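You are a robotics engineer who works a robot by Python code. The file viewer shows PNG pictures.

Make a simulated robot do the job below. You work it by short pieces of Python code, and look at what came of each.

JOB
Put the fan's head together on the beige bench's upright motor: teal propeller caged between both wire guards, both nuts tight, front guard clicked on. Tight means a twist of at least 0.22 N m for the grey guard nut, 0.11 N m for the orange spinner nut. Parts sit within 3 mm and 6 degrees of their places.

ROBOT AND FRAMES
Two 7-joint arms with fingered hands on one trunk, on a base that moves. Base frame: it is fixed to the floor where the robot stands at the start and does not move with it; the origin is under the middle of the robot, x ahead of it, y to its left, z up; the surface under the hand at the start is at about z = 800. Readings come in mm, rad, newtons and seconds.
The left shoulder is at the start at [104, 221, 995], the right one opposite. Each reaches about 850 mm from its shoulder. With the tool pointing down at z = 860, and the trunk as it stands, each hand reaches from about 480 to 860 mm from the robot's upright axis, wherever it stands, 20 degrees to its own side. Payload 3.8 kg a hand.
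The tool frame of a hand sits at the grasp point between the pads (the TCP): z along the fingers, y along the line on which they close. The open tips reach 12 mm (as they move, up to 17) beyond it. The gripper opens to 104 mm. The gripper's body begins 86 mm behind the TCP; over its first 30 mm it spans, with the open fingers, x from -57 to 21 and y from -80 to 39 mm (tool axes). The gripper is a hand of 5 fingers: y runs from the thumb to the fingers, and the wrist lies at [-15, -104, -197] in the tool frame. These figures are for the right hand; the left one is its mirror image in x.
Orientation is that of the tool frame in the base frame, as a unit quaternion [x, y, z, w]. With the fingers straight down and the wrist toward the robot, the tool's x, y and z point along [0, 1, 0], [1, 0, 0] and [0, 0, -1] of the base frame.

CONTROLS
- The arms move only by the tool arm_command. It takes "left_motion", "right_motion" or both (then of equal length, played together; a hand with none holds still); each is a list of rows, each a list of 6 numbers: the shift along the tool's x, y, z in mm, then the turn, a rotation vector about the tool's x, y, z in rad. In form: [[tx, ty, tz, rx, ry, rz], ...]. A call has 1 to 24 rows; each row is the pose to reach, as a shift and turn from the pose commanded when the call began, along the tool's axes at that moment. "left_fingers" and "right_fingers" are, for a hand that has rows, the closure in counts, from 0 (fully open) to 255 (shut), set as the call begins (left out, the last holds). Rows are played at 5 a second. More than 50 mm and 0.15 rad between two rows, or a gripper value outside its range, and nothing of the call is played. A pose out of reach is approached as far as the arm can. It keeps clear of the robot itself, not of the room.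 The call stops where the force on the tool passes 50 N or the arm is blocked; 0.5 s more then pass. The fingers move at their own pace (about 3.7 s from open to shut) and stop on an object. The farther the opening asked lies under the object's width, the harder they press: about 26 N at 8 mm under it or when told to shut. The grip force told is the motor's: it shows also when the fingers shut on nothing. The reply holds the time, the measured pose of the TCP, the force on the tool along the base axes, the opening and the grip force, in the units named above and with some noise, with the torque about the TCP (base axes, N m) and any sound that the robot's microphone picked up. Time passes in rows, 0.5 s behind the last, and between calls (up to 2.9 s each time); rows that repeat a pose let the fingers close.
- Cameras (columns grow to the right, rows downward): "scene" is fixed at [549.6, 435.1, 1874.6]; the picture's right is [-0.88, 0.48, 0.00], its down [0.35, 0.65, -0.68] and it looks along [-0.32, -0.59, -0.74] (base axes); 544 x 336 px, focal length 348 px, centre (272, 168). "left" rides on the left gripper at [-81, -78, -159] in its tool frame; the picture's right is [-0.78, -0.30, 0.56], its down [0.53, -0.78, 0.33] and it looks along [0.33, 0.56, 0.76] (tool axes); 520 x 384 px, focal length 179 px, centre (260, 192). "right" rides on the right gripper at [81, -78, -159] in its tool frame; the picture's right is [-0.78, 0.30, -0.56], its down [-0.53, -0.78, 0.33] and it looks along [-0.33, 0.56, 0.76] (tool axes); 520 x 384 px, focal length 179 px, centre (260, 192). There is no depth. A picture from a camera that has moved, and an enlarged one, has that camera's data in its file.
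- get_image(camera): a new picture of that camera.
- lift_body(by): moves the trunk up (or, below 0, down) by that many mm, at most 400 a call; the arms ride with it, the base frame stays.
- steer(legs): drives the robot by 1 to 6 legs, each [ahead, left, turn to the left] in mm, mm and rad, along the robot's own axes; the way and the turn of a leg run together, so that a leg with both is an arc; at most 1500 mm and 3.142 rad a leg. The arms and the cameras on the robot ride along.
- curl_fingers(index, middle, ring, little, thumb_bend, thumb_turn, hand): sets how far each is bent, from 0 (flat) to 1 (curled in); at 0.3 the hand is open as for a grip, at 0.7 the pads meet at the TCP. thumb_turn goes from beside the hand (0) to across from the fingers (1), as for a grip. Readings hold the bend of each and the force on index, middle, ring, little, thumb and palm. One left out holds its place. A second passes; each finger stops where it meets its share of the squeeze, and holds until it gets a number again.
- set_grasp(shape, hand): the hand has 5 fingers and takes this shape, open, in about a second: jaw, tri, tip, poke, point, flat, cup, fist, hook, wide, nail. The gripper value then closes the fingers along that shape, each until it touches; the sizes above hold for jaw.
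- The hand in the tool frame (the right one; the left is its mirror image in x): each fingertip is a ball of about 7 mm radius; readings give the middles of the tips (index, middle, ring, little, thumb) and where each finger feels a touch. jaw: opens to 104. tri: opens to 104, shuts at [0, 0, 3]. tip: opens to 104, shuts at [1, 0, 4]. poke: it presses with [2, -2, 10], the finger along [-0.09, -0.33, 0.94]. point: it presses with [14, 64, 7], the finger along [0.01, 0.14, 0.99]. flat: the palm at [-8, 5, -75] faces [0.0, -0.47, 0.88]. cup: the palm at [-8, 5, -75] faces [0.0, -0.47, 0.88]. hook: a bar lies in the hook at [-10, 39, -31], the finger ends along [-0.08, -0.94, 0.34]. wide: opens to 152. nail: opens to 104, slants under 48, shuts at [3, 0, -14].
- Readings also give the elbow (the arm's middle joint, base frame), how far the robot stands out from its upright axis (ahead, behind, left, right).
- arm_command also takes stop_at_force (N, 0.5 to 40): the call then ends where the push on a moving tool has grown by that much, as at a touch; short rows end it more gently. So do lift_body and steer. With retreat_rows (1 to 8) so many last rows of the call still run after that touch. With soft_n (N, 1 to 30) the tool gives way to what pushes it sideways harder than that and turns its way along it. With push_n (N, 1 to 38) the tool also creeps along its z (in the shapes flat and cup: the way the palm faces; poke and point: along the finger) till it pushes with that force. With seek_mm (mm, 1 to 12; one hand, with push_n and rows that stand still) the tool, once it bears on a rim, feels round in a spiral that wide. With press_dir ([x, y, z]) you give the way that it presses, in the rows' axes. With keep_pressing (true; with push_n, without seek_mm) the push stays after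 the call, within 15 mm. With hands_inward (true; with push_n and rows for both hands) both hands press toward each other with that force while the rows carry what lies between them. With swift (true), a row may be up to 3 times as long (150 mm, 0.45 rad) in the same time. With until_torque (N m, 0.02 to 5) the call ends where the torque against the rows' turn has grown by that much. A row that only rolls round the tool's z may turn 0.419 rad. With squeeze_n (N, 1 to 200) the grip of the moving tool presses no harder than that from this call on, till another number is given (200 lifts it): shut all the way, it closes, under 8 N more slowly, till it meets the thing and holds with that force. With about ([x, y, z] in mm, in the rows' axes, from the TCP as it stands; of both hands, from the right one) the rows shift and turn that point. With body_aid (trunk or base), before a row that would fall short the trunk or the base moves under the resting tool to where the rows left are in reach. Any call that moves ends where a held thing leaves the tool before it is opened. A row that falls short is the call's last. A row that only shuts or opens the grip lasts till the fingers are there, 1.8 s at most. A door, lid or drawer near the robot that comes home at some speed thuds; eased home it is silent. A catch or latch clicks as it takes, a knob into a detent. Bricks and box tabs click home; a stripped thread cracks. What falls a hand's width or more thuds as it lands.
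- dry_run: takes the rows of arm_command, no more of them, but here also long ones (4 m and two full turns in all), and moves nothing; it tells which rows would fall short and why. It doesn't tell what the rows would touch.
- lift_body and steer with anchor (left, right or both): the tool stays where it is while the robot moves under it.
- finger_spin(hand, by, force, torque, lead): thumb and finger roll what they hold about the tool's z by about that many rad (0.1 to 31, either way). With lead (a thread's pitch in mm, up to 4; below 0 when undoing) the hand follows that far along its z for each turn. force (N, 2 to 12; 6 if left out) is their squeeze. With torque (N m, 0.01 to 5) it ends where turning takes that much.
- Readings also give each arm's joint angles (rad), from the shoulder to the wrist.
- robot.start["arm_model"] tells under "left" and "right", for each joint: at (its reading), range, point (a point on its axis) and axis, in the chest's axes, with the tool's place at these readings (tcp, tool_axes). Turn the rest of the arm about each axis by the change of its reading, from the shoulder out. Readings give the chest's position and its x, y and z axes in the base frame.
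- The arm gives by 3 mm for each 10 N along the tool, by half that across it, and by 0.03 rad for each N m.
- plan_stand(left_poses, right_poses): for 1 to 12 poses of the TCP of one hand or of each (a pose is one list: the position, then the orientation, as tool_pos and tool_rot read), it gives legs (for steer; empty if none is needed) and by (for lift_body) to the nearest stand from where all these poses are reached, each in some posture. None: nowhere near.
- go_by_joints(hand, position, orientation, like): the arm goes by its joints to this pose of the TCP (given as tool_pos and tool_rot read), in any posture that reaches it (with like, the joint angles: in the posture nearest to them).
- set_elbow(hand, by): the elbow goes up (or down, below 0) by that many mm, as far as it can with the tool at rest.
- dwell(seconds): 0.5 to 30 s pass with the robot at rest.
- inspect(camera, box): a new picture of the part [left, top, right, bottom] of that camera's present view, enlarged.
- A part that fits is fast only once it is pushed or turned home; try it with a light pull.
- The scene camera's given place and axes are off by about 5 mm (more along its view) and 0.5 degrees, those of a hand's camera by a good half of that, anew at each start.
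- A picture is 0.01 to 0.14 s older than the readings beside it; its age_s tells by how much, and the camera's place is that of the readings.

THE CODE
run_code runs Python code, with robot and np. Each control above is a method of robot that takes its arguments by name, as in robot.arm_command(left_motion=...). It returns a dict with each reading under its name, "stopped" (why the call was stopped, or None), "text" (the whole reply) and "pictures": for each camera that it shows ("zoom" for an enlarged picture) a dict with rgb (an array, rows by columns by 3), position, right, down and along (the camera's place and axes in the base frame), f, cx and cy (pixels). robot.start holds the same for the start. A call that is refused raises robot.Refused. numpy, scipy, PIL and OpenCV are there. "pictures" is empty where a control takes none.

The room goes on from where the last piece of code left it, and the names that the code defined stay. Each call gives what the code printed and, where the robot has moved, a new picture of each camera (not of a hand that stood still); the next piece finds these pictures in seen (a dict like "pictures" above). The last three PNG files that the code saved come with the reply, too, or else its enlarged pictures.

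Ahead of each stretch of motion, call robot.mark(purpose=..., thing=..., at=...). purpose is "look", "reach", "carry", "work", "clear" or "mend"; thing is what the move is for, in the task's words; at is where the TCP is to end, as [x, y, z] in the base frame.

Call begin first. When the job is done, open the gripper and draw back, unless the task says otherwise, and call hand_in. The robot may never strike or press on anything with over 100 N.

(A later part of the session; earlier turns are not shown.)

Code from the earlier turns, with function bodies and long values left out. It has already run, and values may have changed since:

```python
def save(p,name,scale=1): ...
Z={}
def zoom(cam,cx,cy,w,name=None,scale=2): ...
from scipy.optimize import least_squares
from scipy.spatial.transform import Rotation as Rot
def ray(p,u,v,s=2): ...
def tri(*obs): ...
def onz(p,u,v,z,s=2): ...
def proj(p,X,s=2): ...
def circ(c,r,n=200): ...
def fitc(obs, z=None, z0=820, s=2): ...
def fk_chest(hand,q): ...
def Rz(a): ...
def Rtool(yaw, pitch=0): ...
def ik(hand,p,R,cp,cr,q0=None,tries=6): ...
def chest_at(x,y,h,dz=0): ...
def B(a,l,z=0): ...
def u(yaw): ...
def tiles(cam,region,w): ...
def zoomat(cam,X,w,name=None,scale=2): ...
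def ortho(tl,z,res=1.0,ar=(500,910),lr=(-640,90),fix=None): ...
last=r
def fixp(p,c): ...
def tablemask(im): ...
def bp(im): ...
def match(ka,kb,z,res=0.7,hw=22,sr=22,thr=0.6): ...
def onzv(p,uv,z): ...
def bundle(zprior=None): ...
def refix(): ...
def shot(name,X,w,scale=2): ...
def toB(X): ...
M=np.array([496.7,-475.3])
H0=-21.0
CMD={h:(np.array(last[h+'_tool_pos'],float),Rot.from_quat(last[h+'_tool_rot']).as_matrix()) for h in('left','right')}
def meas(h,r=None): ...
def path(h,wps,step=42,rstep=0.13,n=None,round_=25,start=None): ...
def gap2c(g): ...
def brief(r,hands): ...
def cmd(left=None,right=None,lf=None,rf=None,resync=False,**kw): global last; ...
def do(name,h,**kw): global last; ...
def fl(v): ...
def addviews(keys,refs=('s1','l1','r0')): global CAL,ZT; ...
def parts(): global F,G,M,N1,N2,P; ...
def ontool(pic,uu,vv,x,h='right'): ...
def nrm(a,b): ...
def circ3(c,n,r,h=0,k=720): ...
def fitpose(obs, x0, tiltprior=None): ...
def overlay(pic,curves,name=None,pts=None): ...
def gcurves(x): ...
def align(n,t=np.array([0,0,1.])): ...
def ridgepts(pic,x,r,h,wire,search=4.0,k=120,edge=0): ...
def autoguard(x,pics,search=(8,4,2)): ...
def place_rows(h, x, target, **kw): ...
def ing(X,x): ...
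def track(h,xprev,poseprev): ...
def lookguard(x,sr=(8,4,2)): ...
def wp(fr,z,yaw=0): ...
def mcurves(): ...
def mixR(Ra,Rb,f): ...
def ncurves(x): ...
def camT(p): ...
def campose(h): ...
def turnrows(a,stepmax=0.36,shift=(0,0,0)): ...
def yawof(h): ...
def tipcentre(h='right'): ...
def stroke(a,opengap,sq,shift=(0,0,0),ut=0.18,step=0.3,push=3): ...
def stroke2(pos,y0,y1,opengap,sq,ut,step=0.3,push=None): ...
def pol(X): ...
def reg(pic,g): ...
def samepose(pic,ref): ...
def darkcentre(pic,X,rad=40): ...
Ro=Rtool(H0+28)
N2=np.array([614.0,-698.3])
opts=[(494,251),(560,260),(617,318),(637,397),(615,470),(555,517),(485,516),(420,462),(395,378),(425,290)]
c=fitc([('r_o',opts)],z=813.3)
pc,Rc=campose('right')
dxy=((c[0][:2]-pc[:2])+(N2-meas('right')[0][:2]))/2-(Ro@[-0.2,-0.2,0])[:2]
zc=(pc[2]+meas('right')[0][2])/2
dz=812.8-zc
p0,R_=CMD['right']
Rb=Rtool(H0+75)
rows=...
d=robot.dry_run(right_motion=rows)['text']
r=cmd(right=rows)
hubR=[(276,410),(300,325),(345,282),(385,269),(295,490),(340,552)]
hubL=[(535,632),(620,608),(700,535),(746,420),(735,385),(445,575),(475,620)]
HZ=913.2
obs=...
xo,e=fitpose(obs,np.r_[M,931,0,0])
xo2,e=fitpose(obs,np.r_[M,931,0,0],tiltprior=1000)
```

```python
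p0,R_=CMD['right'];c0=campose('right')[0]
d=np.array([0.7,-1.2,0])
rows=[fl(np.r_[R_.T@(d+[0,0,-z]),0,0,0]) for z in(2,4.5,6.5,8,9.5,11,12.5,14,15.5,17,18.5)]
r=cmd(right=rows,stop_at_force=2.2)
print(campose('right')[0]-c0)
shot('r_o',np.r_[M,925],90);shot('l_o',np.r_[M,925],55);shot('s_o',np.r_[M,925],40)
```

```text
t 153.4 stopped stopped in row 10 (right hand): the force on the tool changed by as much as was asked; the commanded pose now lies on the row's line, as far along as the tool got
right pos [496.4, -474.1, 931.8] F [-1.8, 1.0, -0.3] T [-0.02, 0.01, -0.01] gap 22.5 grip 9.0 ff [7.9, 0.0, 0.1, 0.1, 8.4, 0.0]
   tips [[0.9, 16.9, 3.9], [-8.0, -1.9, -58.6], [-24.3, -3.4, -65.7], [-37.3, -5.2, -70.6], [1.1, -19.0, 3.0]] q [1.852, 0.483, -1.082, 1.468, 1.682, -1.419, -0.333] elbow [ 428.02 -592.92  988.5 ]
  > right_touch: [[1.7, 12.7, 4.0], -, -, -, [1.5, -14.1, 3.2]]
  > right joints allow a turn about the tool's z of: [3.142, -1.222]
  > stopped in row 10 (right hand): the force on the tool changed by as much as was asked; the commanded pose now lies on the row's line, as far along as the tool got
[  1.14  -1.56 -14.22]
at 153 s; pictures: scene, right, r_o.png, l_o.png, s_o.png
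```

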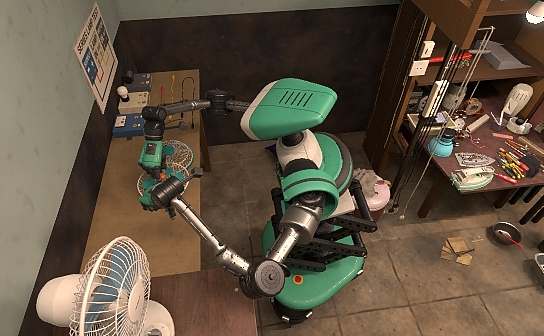

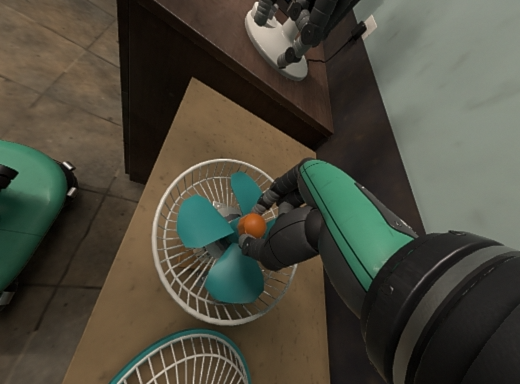

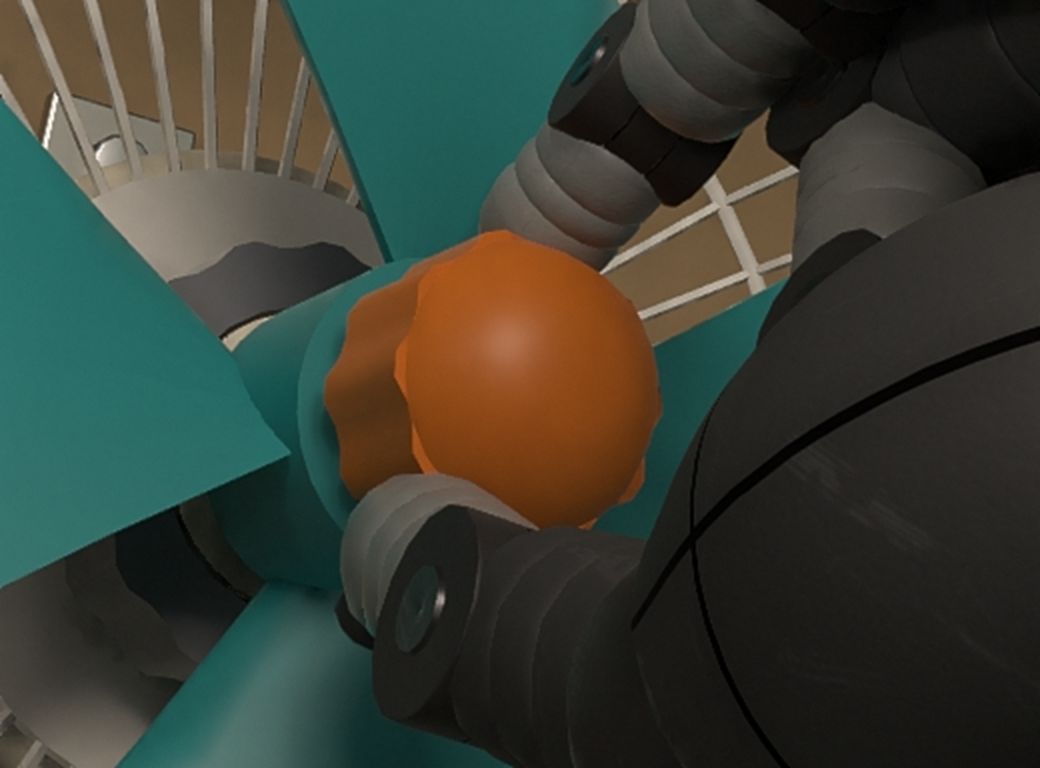

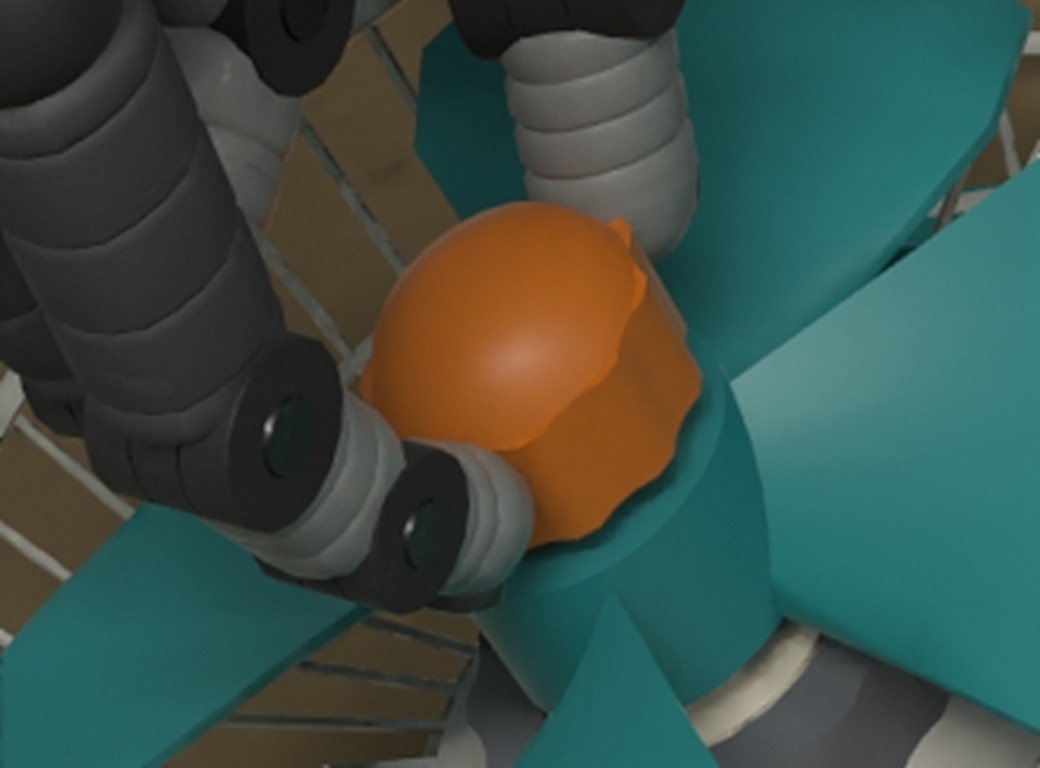

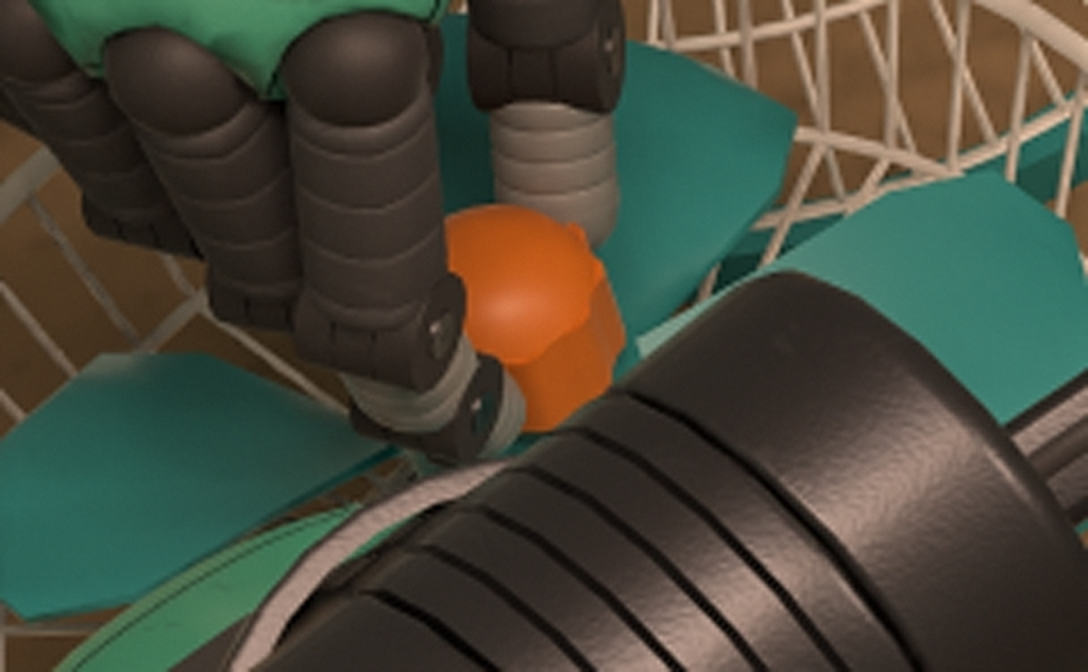

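```python
def orangetop(pic):
    im=np.asarray(Z[pic]['rgb']).astype(float);m=(im[...,0]>1.55*im[...,1])&(im[...,0]>3*im[...,2])&(im[...,0]>70)
    ys,xs=np.nonzero(m);a=proj(pic,[np.r_[M,930],np.r_[M,931]],1);d=a[1]-a[0];s=((np.c_[xs,ys]+.5-a[0])@d)/(d@d)
    return round(float(np.sort(s)[-30:].mean()),2),round(float(np.sort(s)[:30].mean()),2)
print(orangetop('s_o'))
robot.mark(purpose='work',thing='orange spinner nut',at=fl(np.r_[M,928]))
r=do('finger_spin','right',hand='right',by=6.28,force=6,torque=0.1,lead=1.5);CMD['right']=meas('right')
shot('r_o',np.r_[M,925],90);shot('l_o',np.r_[M,925],55);shot('s_o',np.r_[M,925],40);print(orangetop('s_o'),yawof('right'))
```

```text
(15.57, -27.07)
t 172.0 stopped None
right pos [497.0, -474.0, 930.5] F [0.1, 0.2, -0.1] T [0.0, 0.03, -0.03] gap 28.5 grip 0.0 ff [0.0, 0.0, 0.0, 0.0, 0.1, 0.0]
   tips [[4.0, 19.7, 3.5], [-8.9, -3.3, -50.9], [-24.5, -5.2, -59.8], [-36.5, -5.9, -66.1], [-4.6, -23.1, 2.8]] q [1.848, 0.483, -1.084, 1.466, 1.681, -1.415, -0.337] elbow [ 429.72 -590.97  992.2 ]
  > fingers rolled: 6.231
  > strokes: 9
(14.18, -27.95) 75.47207975437412
at 172 s; pictures: scene, right, r_o.png, l_o.png, s_o.png
```

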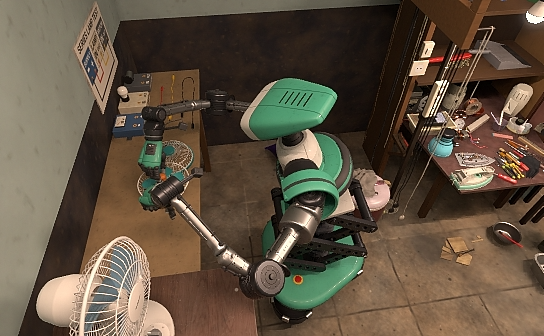

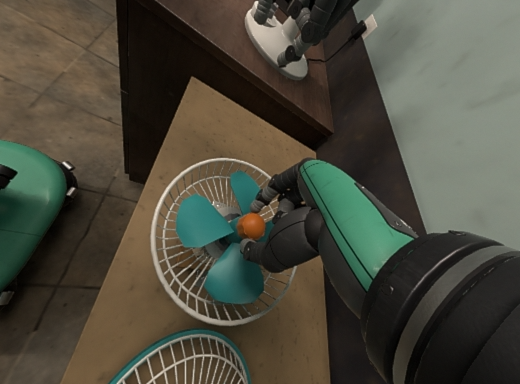

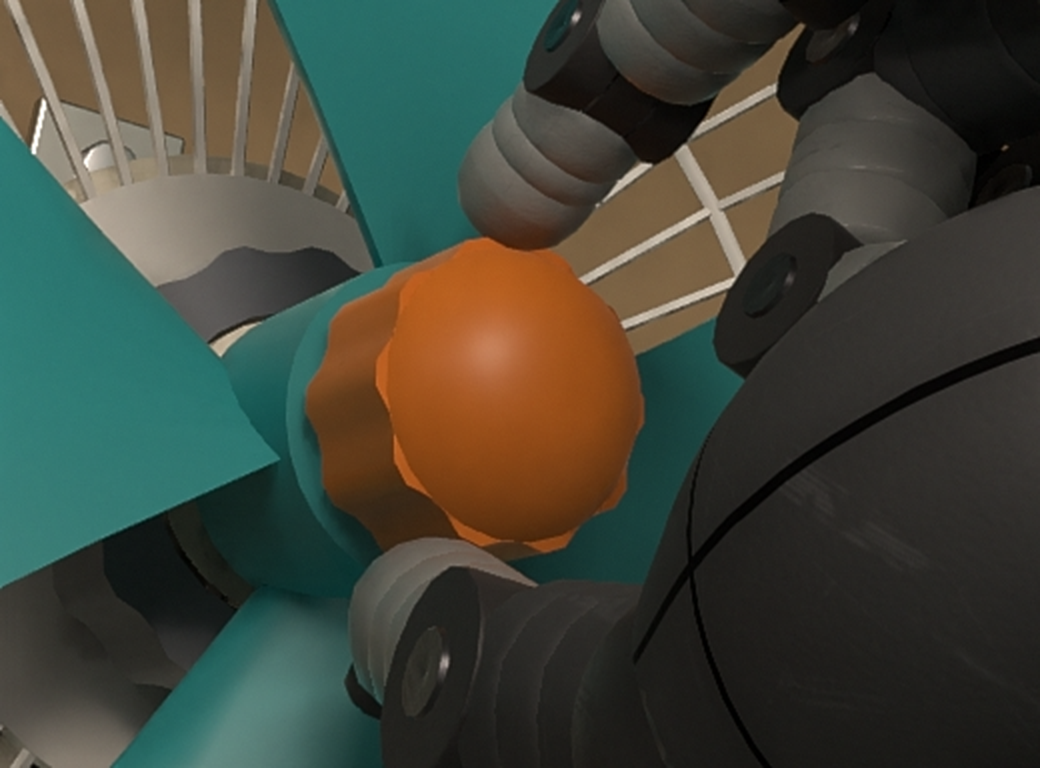

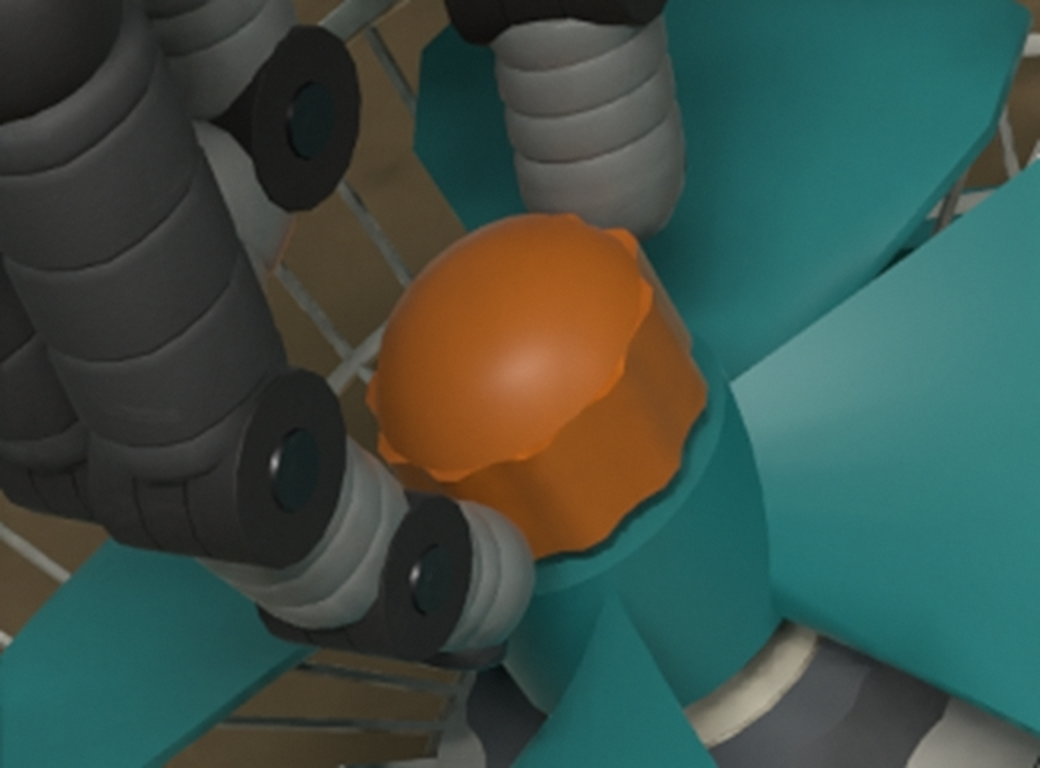

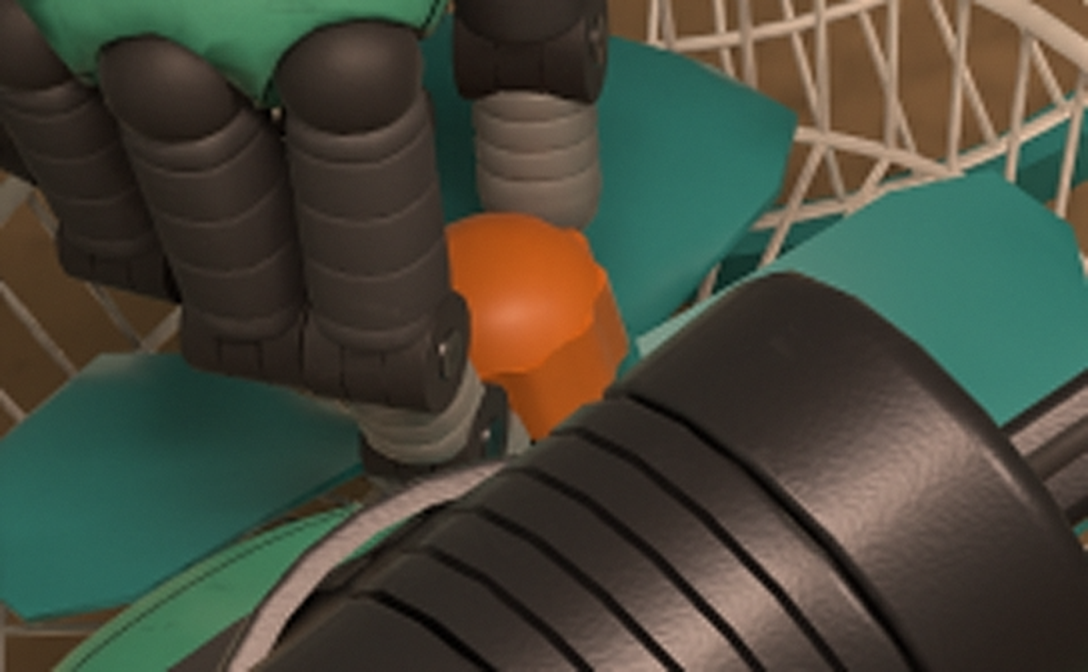

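```python
r=do('finger_spin','right',hand='right',by=14,force=8,torque=0.16,lead=1.5);CMD['right']=meas('right')
shot('r_o',np.r_[M,925],90);shot('l_o',np.r_[M,925],55);shot('s_o',np.r_[M,925],40);print(orangetop('s_o'),yawof('right'))
```

```text
t 232.6 stopped None
right pos [510.7, -478.2, 928.2] F [-0.2, 0.1, 1.0] T [-0.01, 0.02, 0.01] gap 29.1 grip 0.1 ff [0.0, 0.0, 0.0, 0.0, 0.1, 0.1]
   tips [[0.1, 22.0, 3.8], [-7.7, -4.1, -46.4], [-24.8, -6.9, -55.3], [-35.9, -9.0, -61.8], [0.1, -22.7, 3.2]] q [2.388, -0.096, -1.902, 0.984, 1.693, -2.007, 2.304] elbow [ 415.78 -421.13 1117.4 ]
  > left_mean force: [-0.02, 0.03, -0.06]
  > right_mean force: [2.2, -0.9, 0.0]
  > fingers rolled: 13.561
  > strokes: 20
(11.32, -29.35) -80.82163431520289
at 233 s; pictures: scene, right, r_o.png, l_o.png, s_o.png
```

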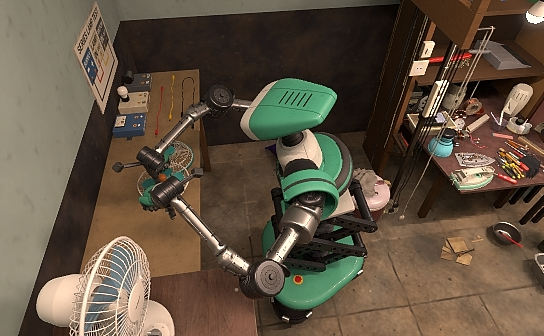

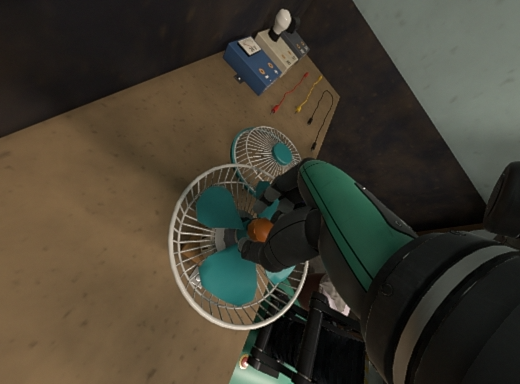

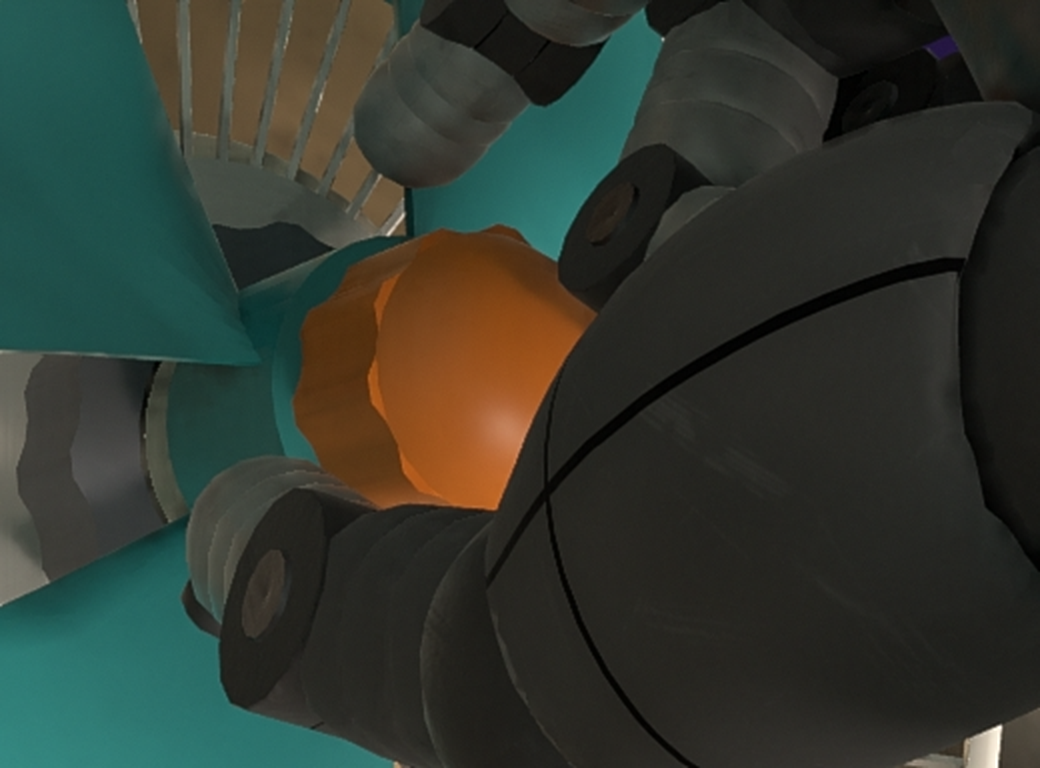

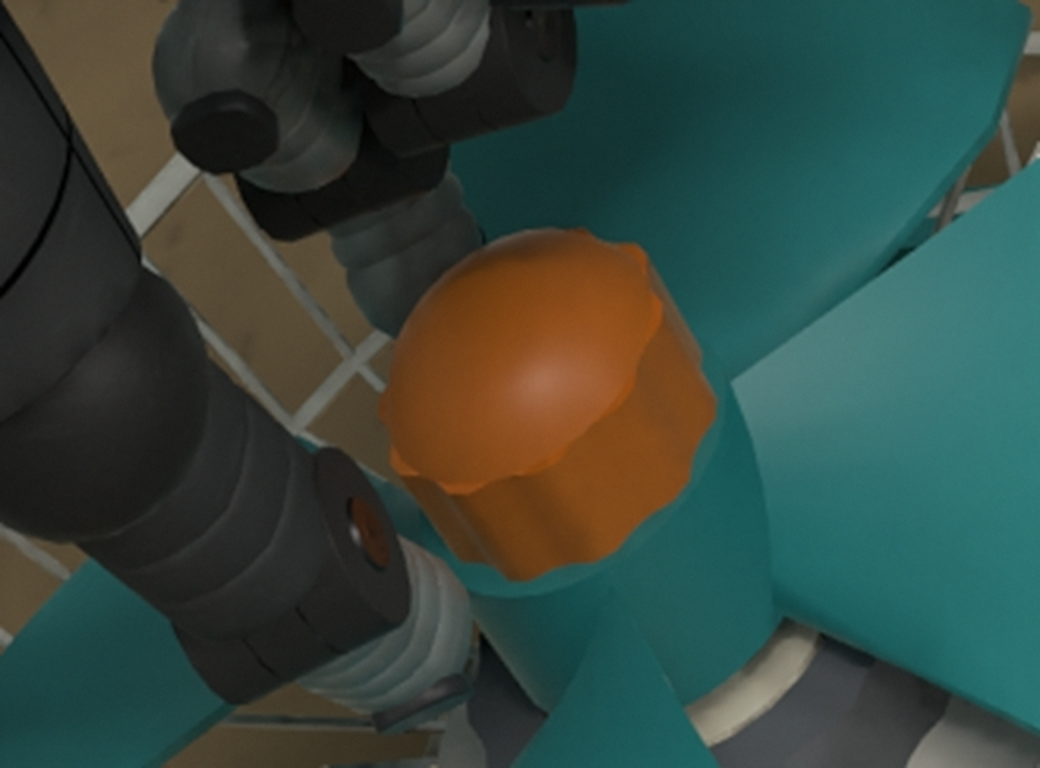

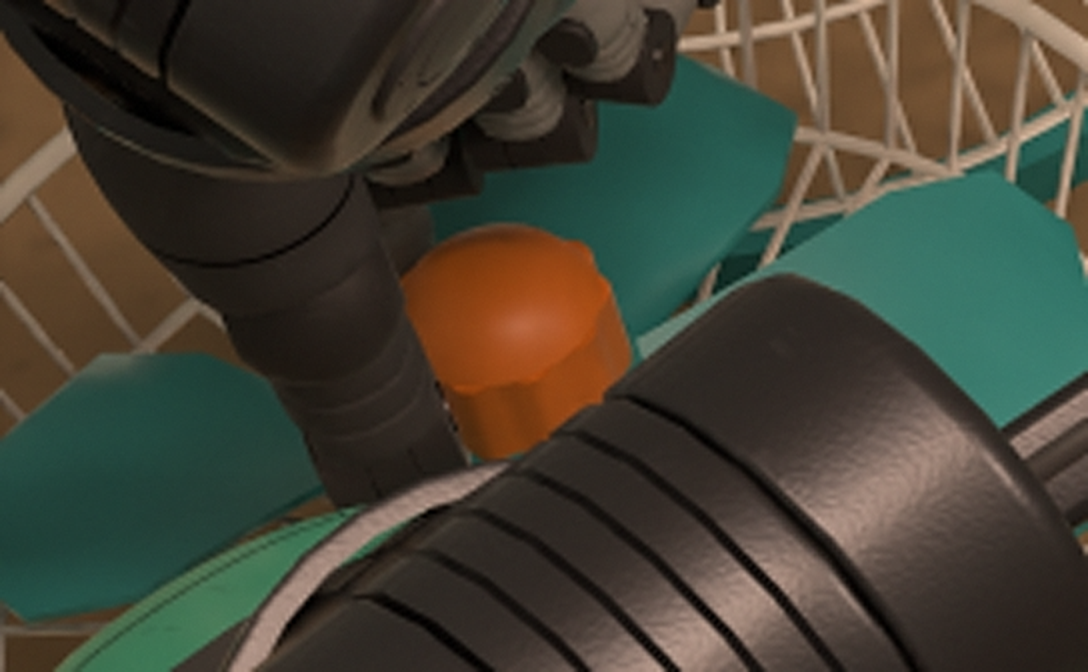

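```python
print(last['text'])
pm,Rm=meas('right');print(Rm,campose('right')[0])
print(Rot.from_matrix(Rm.T@Rtool(H0+yawof('right'))).as_rotvec(),Rm.T@(np.r_[M,928]-pm))
```

```text
t: 232.6
left_tool_pos: [529.0, -268.8, 999.1]
left_tool_rot: [0.989, 0.149, 0.001, 0.0]
left_ft_force: [1.0, -0.7, -0.7]
left_mean force: [-0.02, 0.03, -0.06]
left_wrist_torque: [0.02, -0.03, 0.03]
left_finger_gap: 46.5
left_gripper_force: 0.0
left_shape: tip
left_bend: [0.53, 0.93, 0.95, 0.96, 0.52, 1.0]
left_finger forces: [0.0, 0.1, 0.0, 0.0, 0.1, 0.1]
left_fingertips: [[-0.9, 28.9, 4.5], [9.2, -4.0, -47.6], [24.8, -7.4, -54.3], [35.5, -7.7, -62.2], [-0.5, -31.1, 3.5]]
left_joint angles: [1.895, 1.018, -0.939, 1.768, 1.768, -1.534, -0.098]
left_elbow: [372.8, 68.1, 1006.7]
right_tool_pos: [510.7, -478.2, 928.2]
right_tool_rot: [0.995, -0.103, 0.005, 0.003]
right_ft_force: [-0.2, 0.1, 1.0]
right_mean force: [2.2, -0.9, 0.0]
right_wrist_torque: [-0.01, 0.02, 0.01]
right_finger_gap: 29.1
right_gripper_force: 0.1
right_shape: tip
right_bend: [0.58, 0.93, 0.95, 0.96, 0.59, 1.0]
right_finger forces: [0.0, 0.0, 0.0, 0.0, 0.1, 0.1]
right_fingertips: [[0.1, 22.0, 3.8], [-7.7, -4.1, -46.4], [-24.8, -6.9, -55.3], [-35.9, -9.0, -61.8], [0.1, -22.7, 3.2]]
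right_joint angles: [2.388, -0.096, -1.902, 0.984, 1.693, -2.007, 2.304]
right_elbow: [234.4, -543.4, 1117.4]
trunk travel left (down, up): [-94.0, 363.0]
robot x, y, heading: [-45.1, -258.0, -0.365]
stands out: [629.0, 358.0, 534.0, 340.0]
chest position: [15.8, -283.1, 1006.3]
chest axes: [[0.8796, -0.3369, -0.3359], [0.3576, 0.9339, -0.0002], [0.3137, -0.12, 0.9419]]
fingers rolled: 13.561
strokes: 20
[[ 0.98 -0.2   0.01]
 [-0.2  -0.98 -0.01]
 [ 0.01  0.   -1.  ]] [ 510.47 -476.22  926.78]
[ 0.   -0.01  0.  ] [-14.26  -1.55   0.04]
at 233 s; pictures: none, as the robot has not moved
```

```python
import re,json
def drytips(h,rows):
    t=robot.dry_run(**{h+'_motion':rows})['text'];return t.split('\n')[0],np.array(json.loads(t[t.index('[['):t.index(']]')+2]))
pm,Rm=meas('right');t,T=drytips('right',[[0]*6]);pcmd=(T-np.array(last['right_fingertips'])@Rm.T).mean(0);print(t,pcmd)
CMD['right']=(pcmd,Rm)
OP=np.array([497.2,-474.0,927.5]);sh=Rm.T@(OP-pcmd)
rows=turnrows(-2.7,0.36);rows=[fl(np.r_[sh*min(1,abs(a[5])/0.6),a[3:]]) for a in rows]
t,T=drytips('right',rows);print(t,(T[0]+T[4])/2)
if t.startswith('every') and np.linalg.norm(pcmd-pm)<4:
    robot.mark(purpose='mend',thing='orange spinner nut',at=fl(OP))
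    r=cmd(right=rows,rf=gap2c(42))
    print(campose('right')[0],yawof('right'))
    shot('r_o',np.r_[M,925],90);shot('l_o',np.r_[M,925],55)
```

```text
every row is in reach [ 510.19 -477.46  927.47]
every row is in reach [ 497.5 -475.   924. ]
Traceback (most recent call last):
  File "code69", line 12, in <module>
    r=cmd(right=rows,rf=gap2c(42))
  File "code16", line 43, in cmd
    r=robot.arm_command(**a);last=r;hs=[]
Refused: row 1 steps farther than a row can; nothing moved
at 233 s; pictures: scene
```

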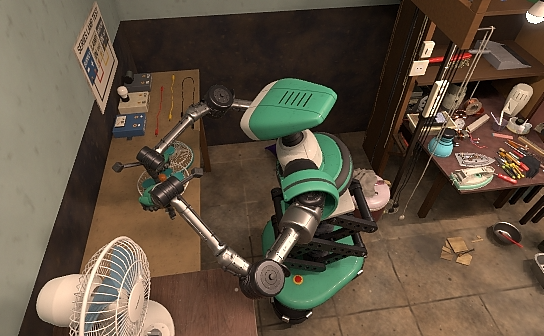

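```python
angs=[0.06,0.2,0.34,0.48,0.75,1.1,1.47,1.84,2.2,2.52,2.7]
rows=[fl(np.r_[sh*min(1,a/0.48),0,0,-a]) for a in angs]
r=cmd(right=rows,rf=gap2c(42))
print(campose('right')[0],yawof('right'))
shot('r_o',np.r_[M,925],90);shot('l_o',np.r_[M,925],55)
```

```text
right err [-0.   0.7  0.4] [-3.16 -2.03  2.49]
t 235.5 stopped None
right pos [497.2, -473.3, 927.9] F [0.5, 0.1, 0.0] T [-0.02, 0.0, 0.02] gap 39.1 grip 0.1 ff [0.0, 0.1, 0.0, 0.0, 0.0, 0.1]
   tips [[-0.6, 28.0, 3.7], [-7.7, -4.1, -46.4], [-24.8, -6.9, -55.3], [-35.7, -8.2, -61.5], [0.7, -28.3, 3.5]] q [2.117, 0.567, -1.471, 1.496, 1.936, -1.176, -0.36] elbow [ 412.11 -611.04 1049.2 ]
  > right joints allow a turn about the tool's z of: [3.142, -1.222]
[ 498.67 -474.35  927.98] 74.02080312242819
at 235 s; pictures: scene, right, r_o.png, l_o.png
```

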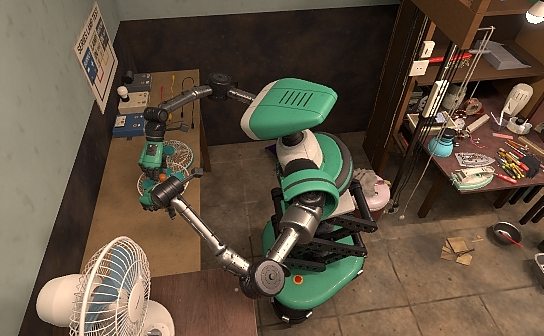

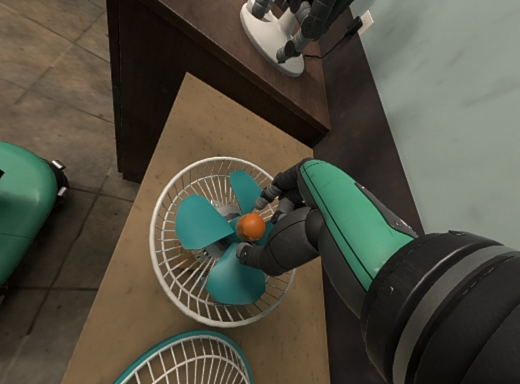

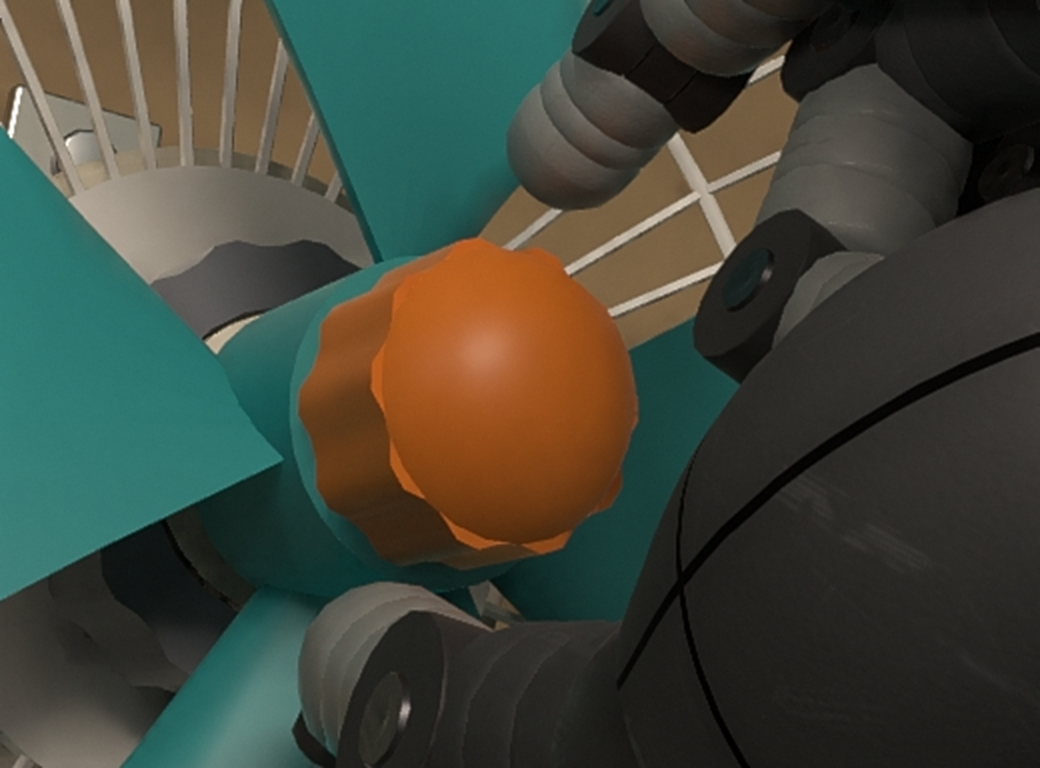

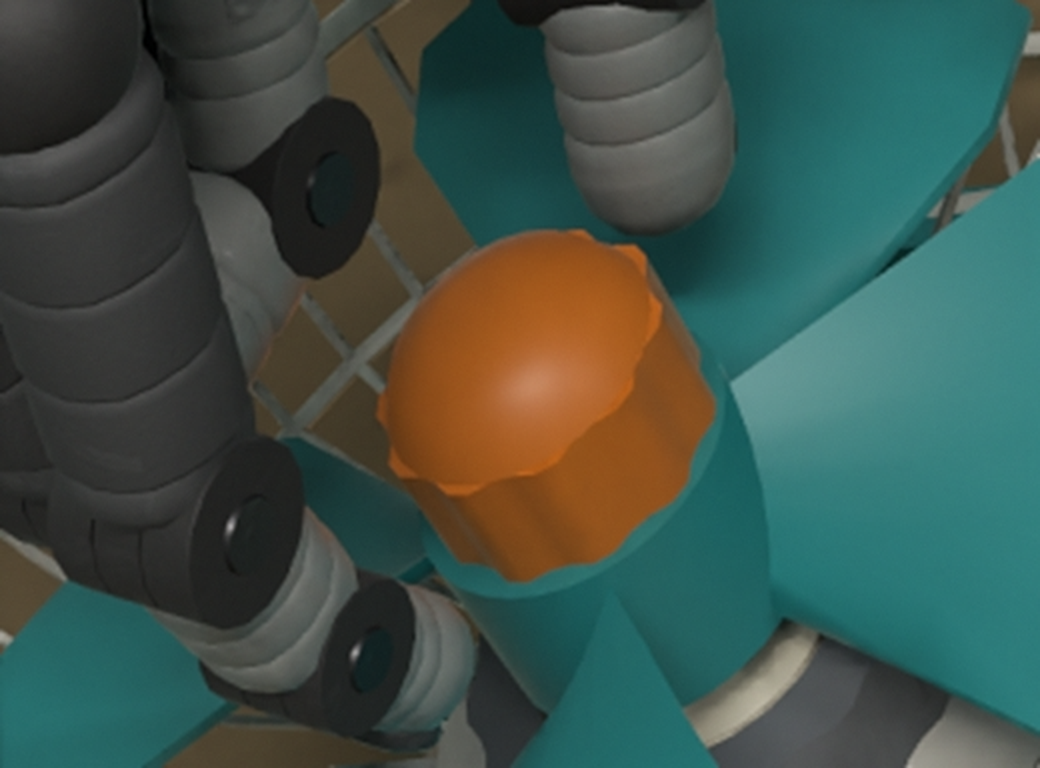

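```python
robot.mark(purpose='work',thing='orange spinner nut',at=fl(OP))
r=cmd(right=[[0.8,-0.3,0.5,0,0,0]]*6,rf=255,squeeze_n=16)
r=cmd(right=[[0,0,0,0,0,0.06*(i+1)] for i in range(22)],until_torque=0.16)
print(yawof('right'))
shot('r_o',np.r_[M,925],90);shot('l_o',np.r_[M,925],55)
```

```text
right err [ 1.81 -1.54 -0.29] [ 0.66 -3.31 -3.18]
t 237.8 stopped None
right pos [498.2, -475.3, 926.7] F [0.7, -2.5, -0.7] T [0.02, -0.06, -0.05] gap 19.3 grip 16.0 ff [14.0, 0.0, 0.0, 0.0, 15.0, 0.1]
   tips [[1.9, 16.5, 4.1], [-8.5, -2.5, -58.2], [-25.0, -6.2, -64.6], [-36.5, -5.6, -70.5], [-0.4, -18.9, 2.8]] q [2.115, 0.572, -1.471, 1.503, 1.932, -1.173, -0.354] elbow [ 413.41 -613.54 1049.6 ]
  > left_mean force: [-0.17, -0.22, -0.06]
  > right_mean force: [0.82, -1.46, -0.03]
  > right_touch: [[1.7, 11.9, 4.6], -, -, -, [0.8, -14.6, 2.7]]
  > right joints allow a turn about the tool's z of: [3.142, -1.222]
t 239.6 stopped stopped in row 7 (right hand): the torque grew by the amount asked; the commanded pose is now the measured one
right pos [497.2, -475.3, 927.6] F [1.6, -1.2, 0.5] T [0.01, -0.01, 0.18] gap 18.2 grip 15.8 ff [17.4, 0.0, 0.0, 0.0, 17.5, 0.1]
   tips [[3.7, 15.2, 4.0], [-7.7, -2.4, -59.3], [-25.2, -4.1, -66.4], [-36.9, -5.5, -69.9], [-3.1, -17.8, 2.5]] q [2.189, 0.62, -1.55, 1.642, 1.756, -1.084, 0.066] elbow [ 401.57 -621.16 1065.2 ]
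  > right_touch: [[1.5, 12.5, 3.5], -, -, -, [-1.8, -14.5, 3.1]]
  > right joints allow a turn about the tool's z of: [2.793, -1.571]
  > stopped in row 7 (right hand): the torque grew by the amount asked; the commanded pose is now the measured one
56.48924189303896
at 240 s; pictures: scene, right, r_o.png, l_o.png
```

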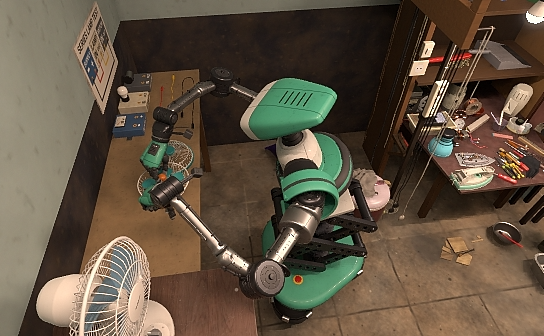

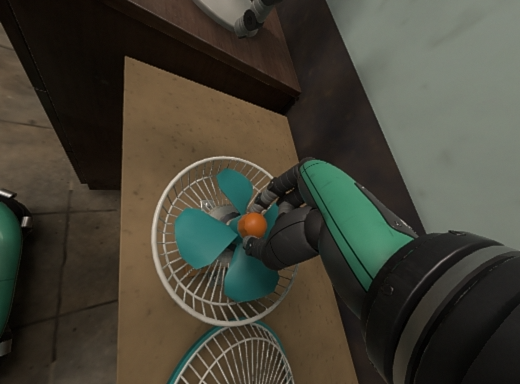

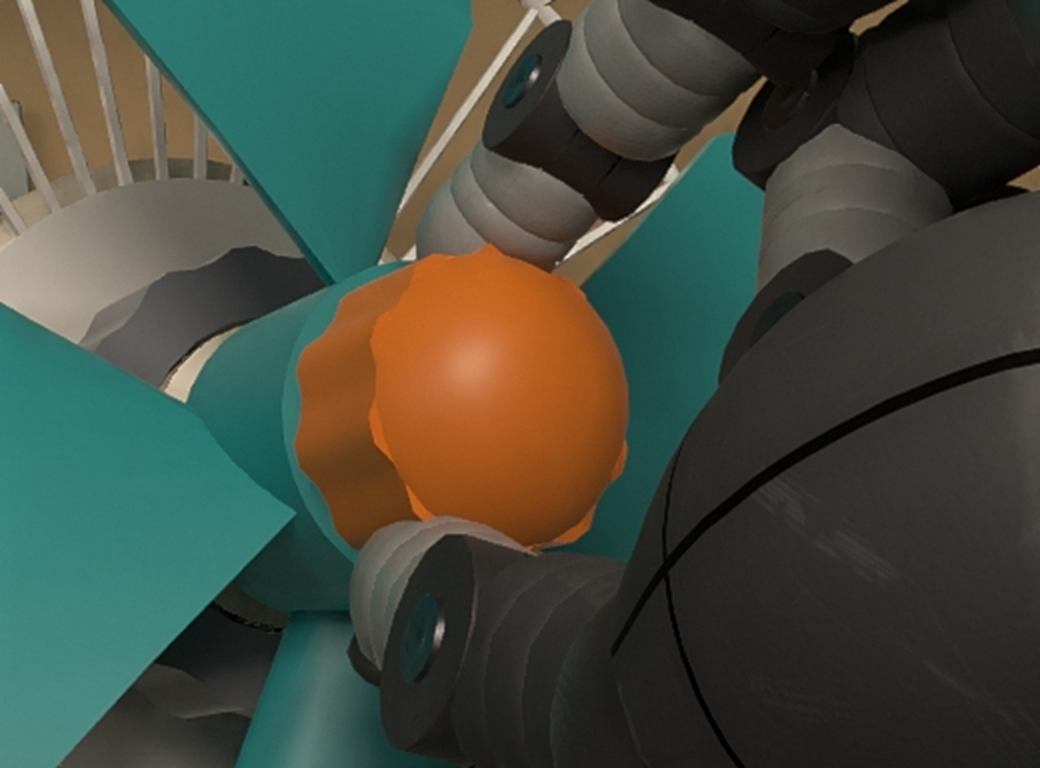

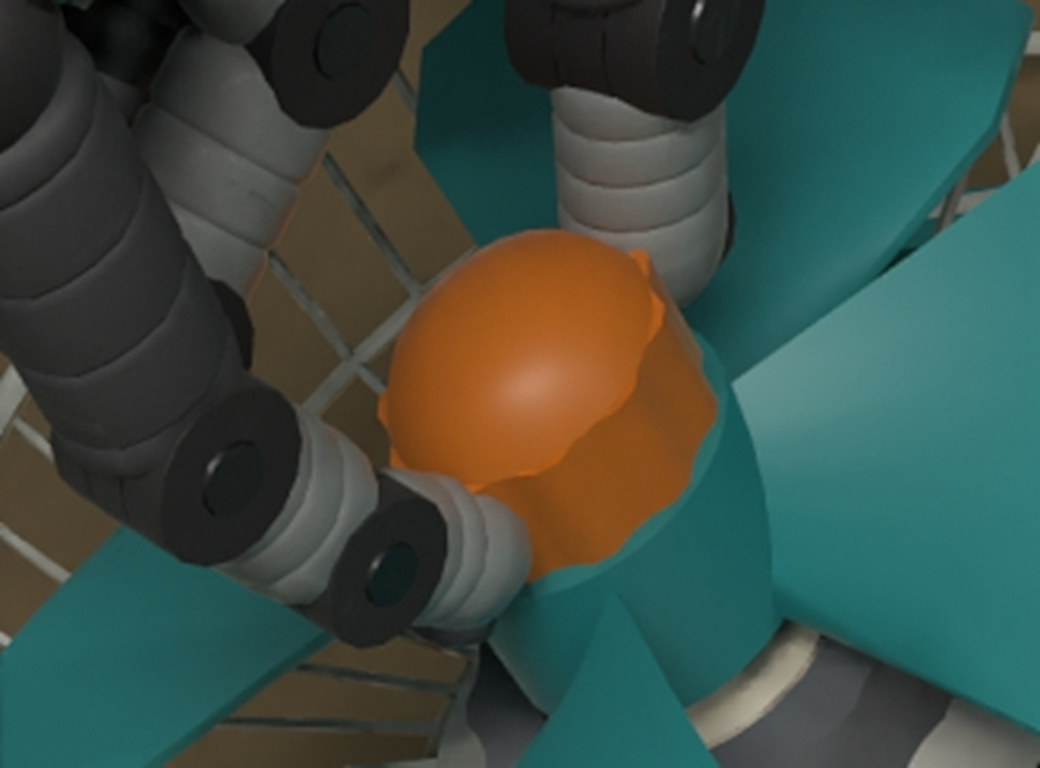

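```python
def sync(h):
    pm,Rm=meas(h);t,T=drytips(h,[[0]*6]);p=(T-np.array(last[h+'_fingertips'])@Rm.T).mean(0);CMD[h]=(p,Rm);print('sync',p,pm)
sync('right')
F=np.array([427.8,-673.4]);Rf=Rtool(H0+35)
p0,R_=CMD['right']
rows=[[0,0,0,0,0,-0.06],[0,0,0,0,0,-0.08]]+path('right',[(p0+[0,0,35],R_),(np.r_[F+(M-F)*0.15,955],Rf),(np.r_[F,884],Rf)],step=30,round_=20)
d=robot.dry_run(right_motion=rows)['text'];print(len(rows),d)
robot.mark(purpose='reach',thing='front wire guard',at=fl(np.r_[F,857]))
r=cmd(right=rows,rf=gap2c(66))
do('set_grasp','right',shape='tri',hand='right')
print(campose('right')[0])
shot('r_f',np.r_[F,835],200);shot('l_m',np.r_[M,895],150);shot('s_m',np.r_[M,905],70)
```

```text
sync [ 496.88 -474.51  926.61] [ 497.2 -475.3  927.6]
14 every row is in reach
right fingertips at the last pose, as now bent (base frame): [[440.0, -665.0, 880.0], [426.0, -681.0, 943.0], [428.0, -698.0, 950.0], [430.0, -710.0, 954.0], [409.0, -681.0, 881.0]]
right err [-2.2  1.2  3. ] [-8.44 -1.03 -6.16]
t 243.0 stopped None
right pos [425.6, -672.2, 887.0] F [0.3, -0.5, -0.3] T [-0.01, -0.01, 0.01] gap 66.0 grip 0.0 ff [0.1, 0.1, 0.1, 0.0, 0.0, 0.0]
   tips [[0.2, 39.6, 4.4], [-9.0, -4.1, -46.4], [-25.0, -7.4, -54.4], [-36.3, -8.9, -62.4], [0.2, -40.9, 2.3]] q [2.176, 1.148, -1.628, 1.85, 1.648, -1.077, 0.119] elbow [ 299.11 -732.48 1030.5 ]
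  > right joints allow a turn about the tool's z of: [3.142, -2.269]
t 243.9 stopped None
right pos [425.6, -672.1, 887.5] F [0.3, -0.2, 0.0] T [-0.01, -0.02, -0.04] gap 99.7 grip 0.0 ff [0.1, 0.0, 0.0, 0.1, 0.1, 0.1]
   tips [[9.2, 56.5, 4.7], [-9.4, 52.6, 3.9], [-25.0, -7.4, -54.4], [-36.3, -8.9, -62.4], [-0.2, -58.9, 1.6]] q [2.176, 1.148, -1.628, 1.85, 1.648, -1.077, 0.119] elbow [ 299.11 -732.48 1030.5 ]
[ 426.2  -672.05  886.45]
at 244 s; pictures: scene, right, r_f.png, l_m.png, s_m.png
```

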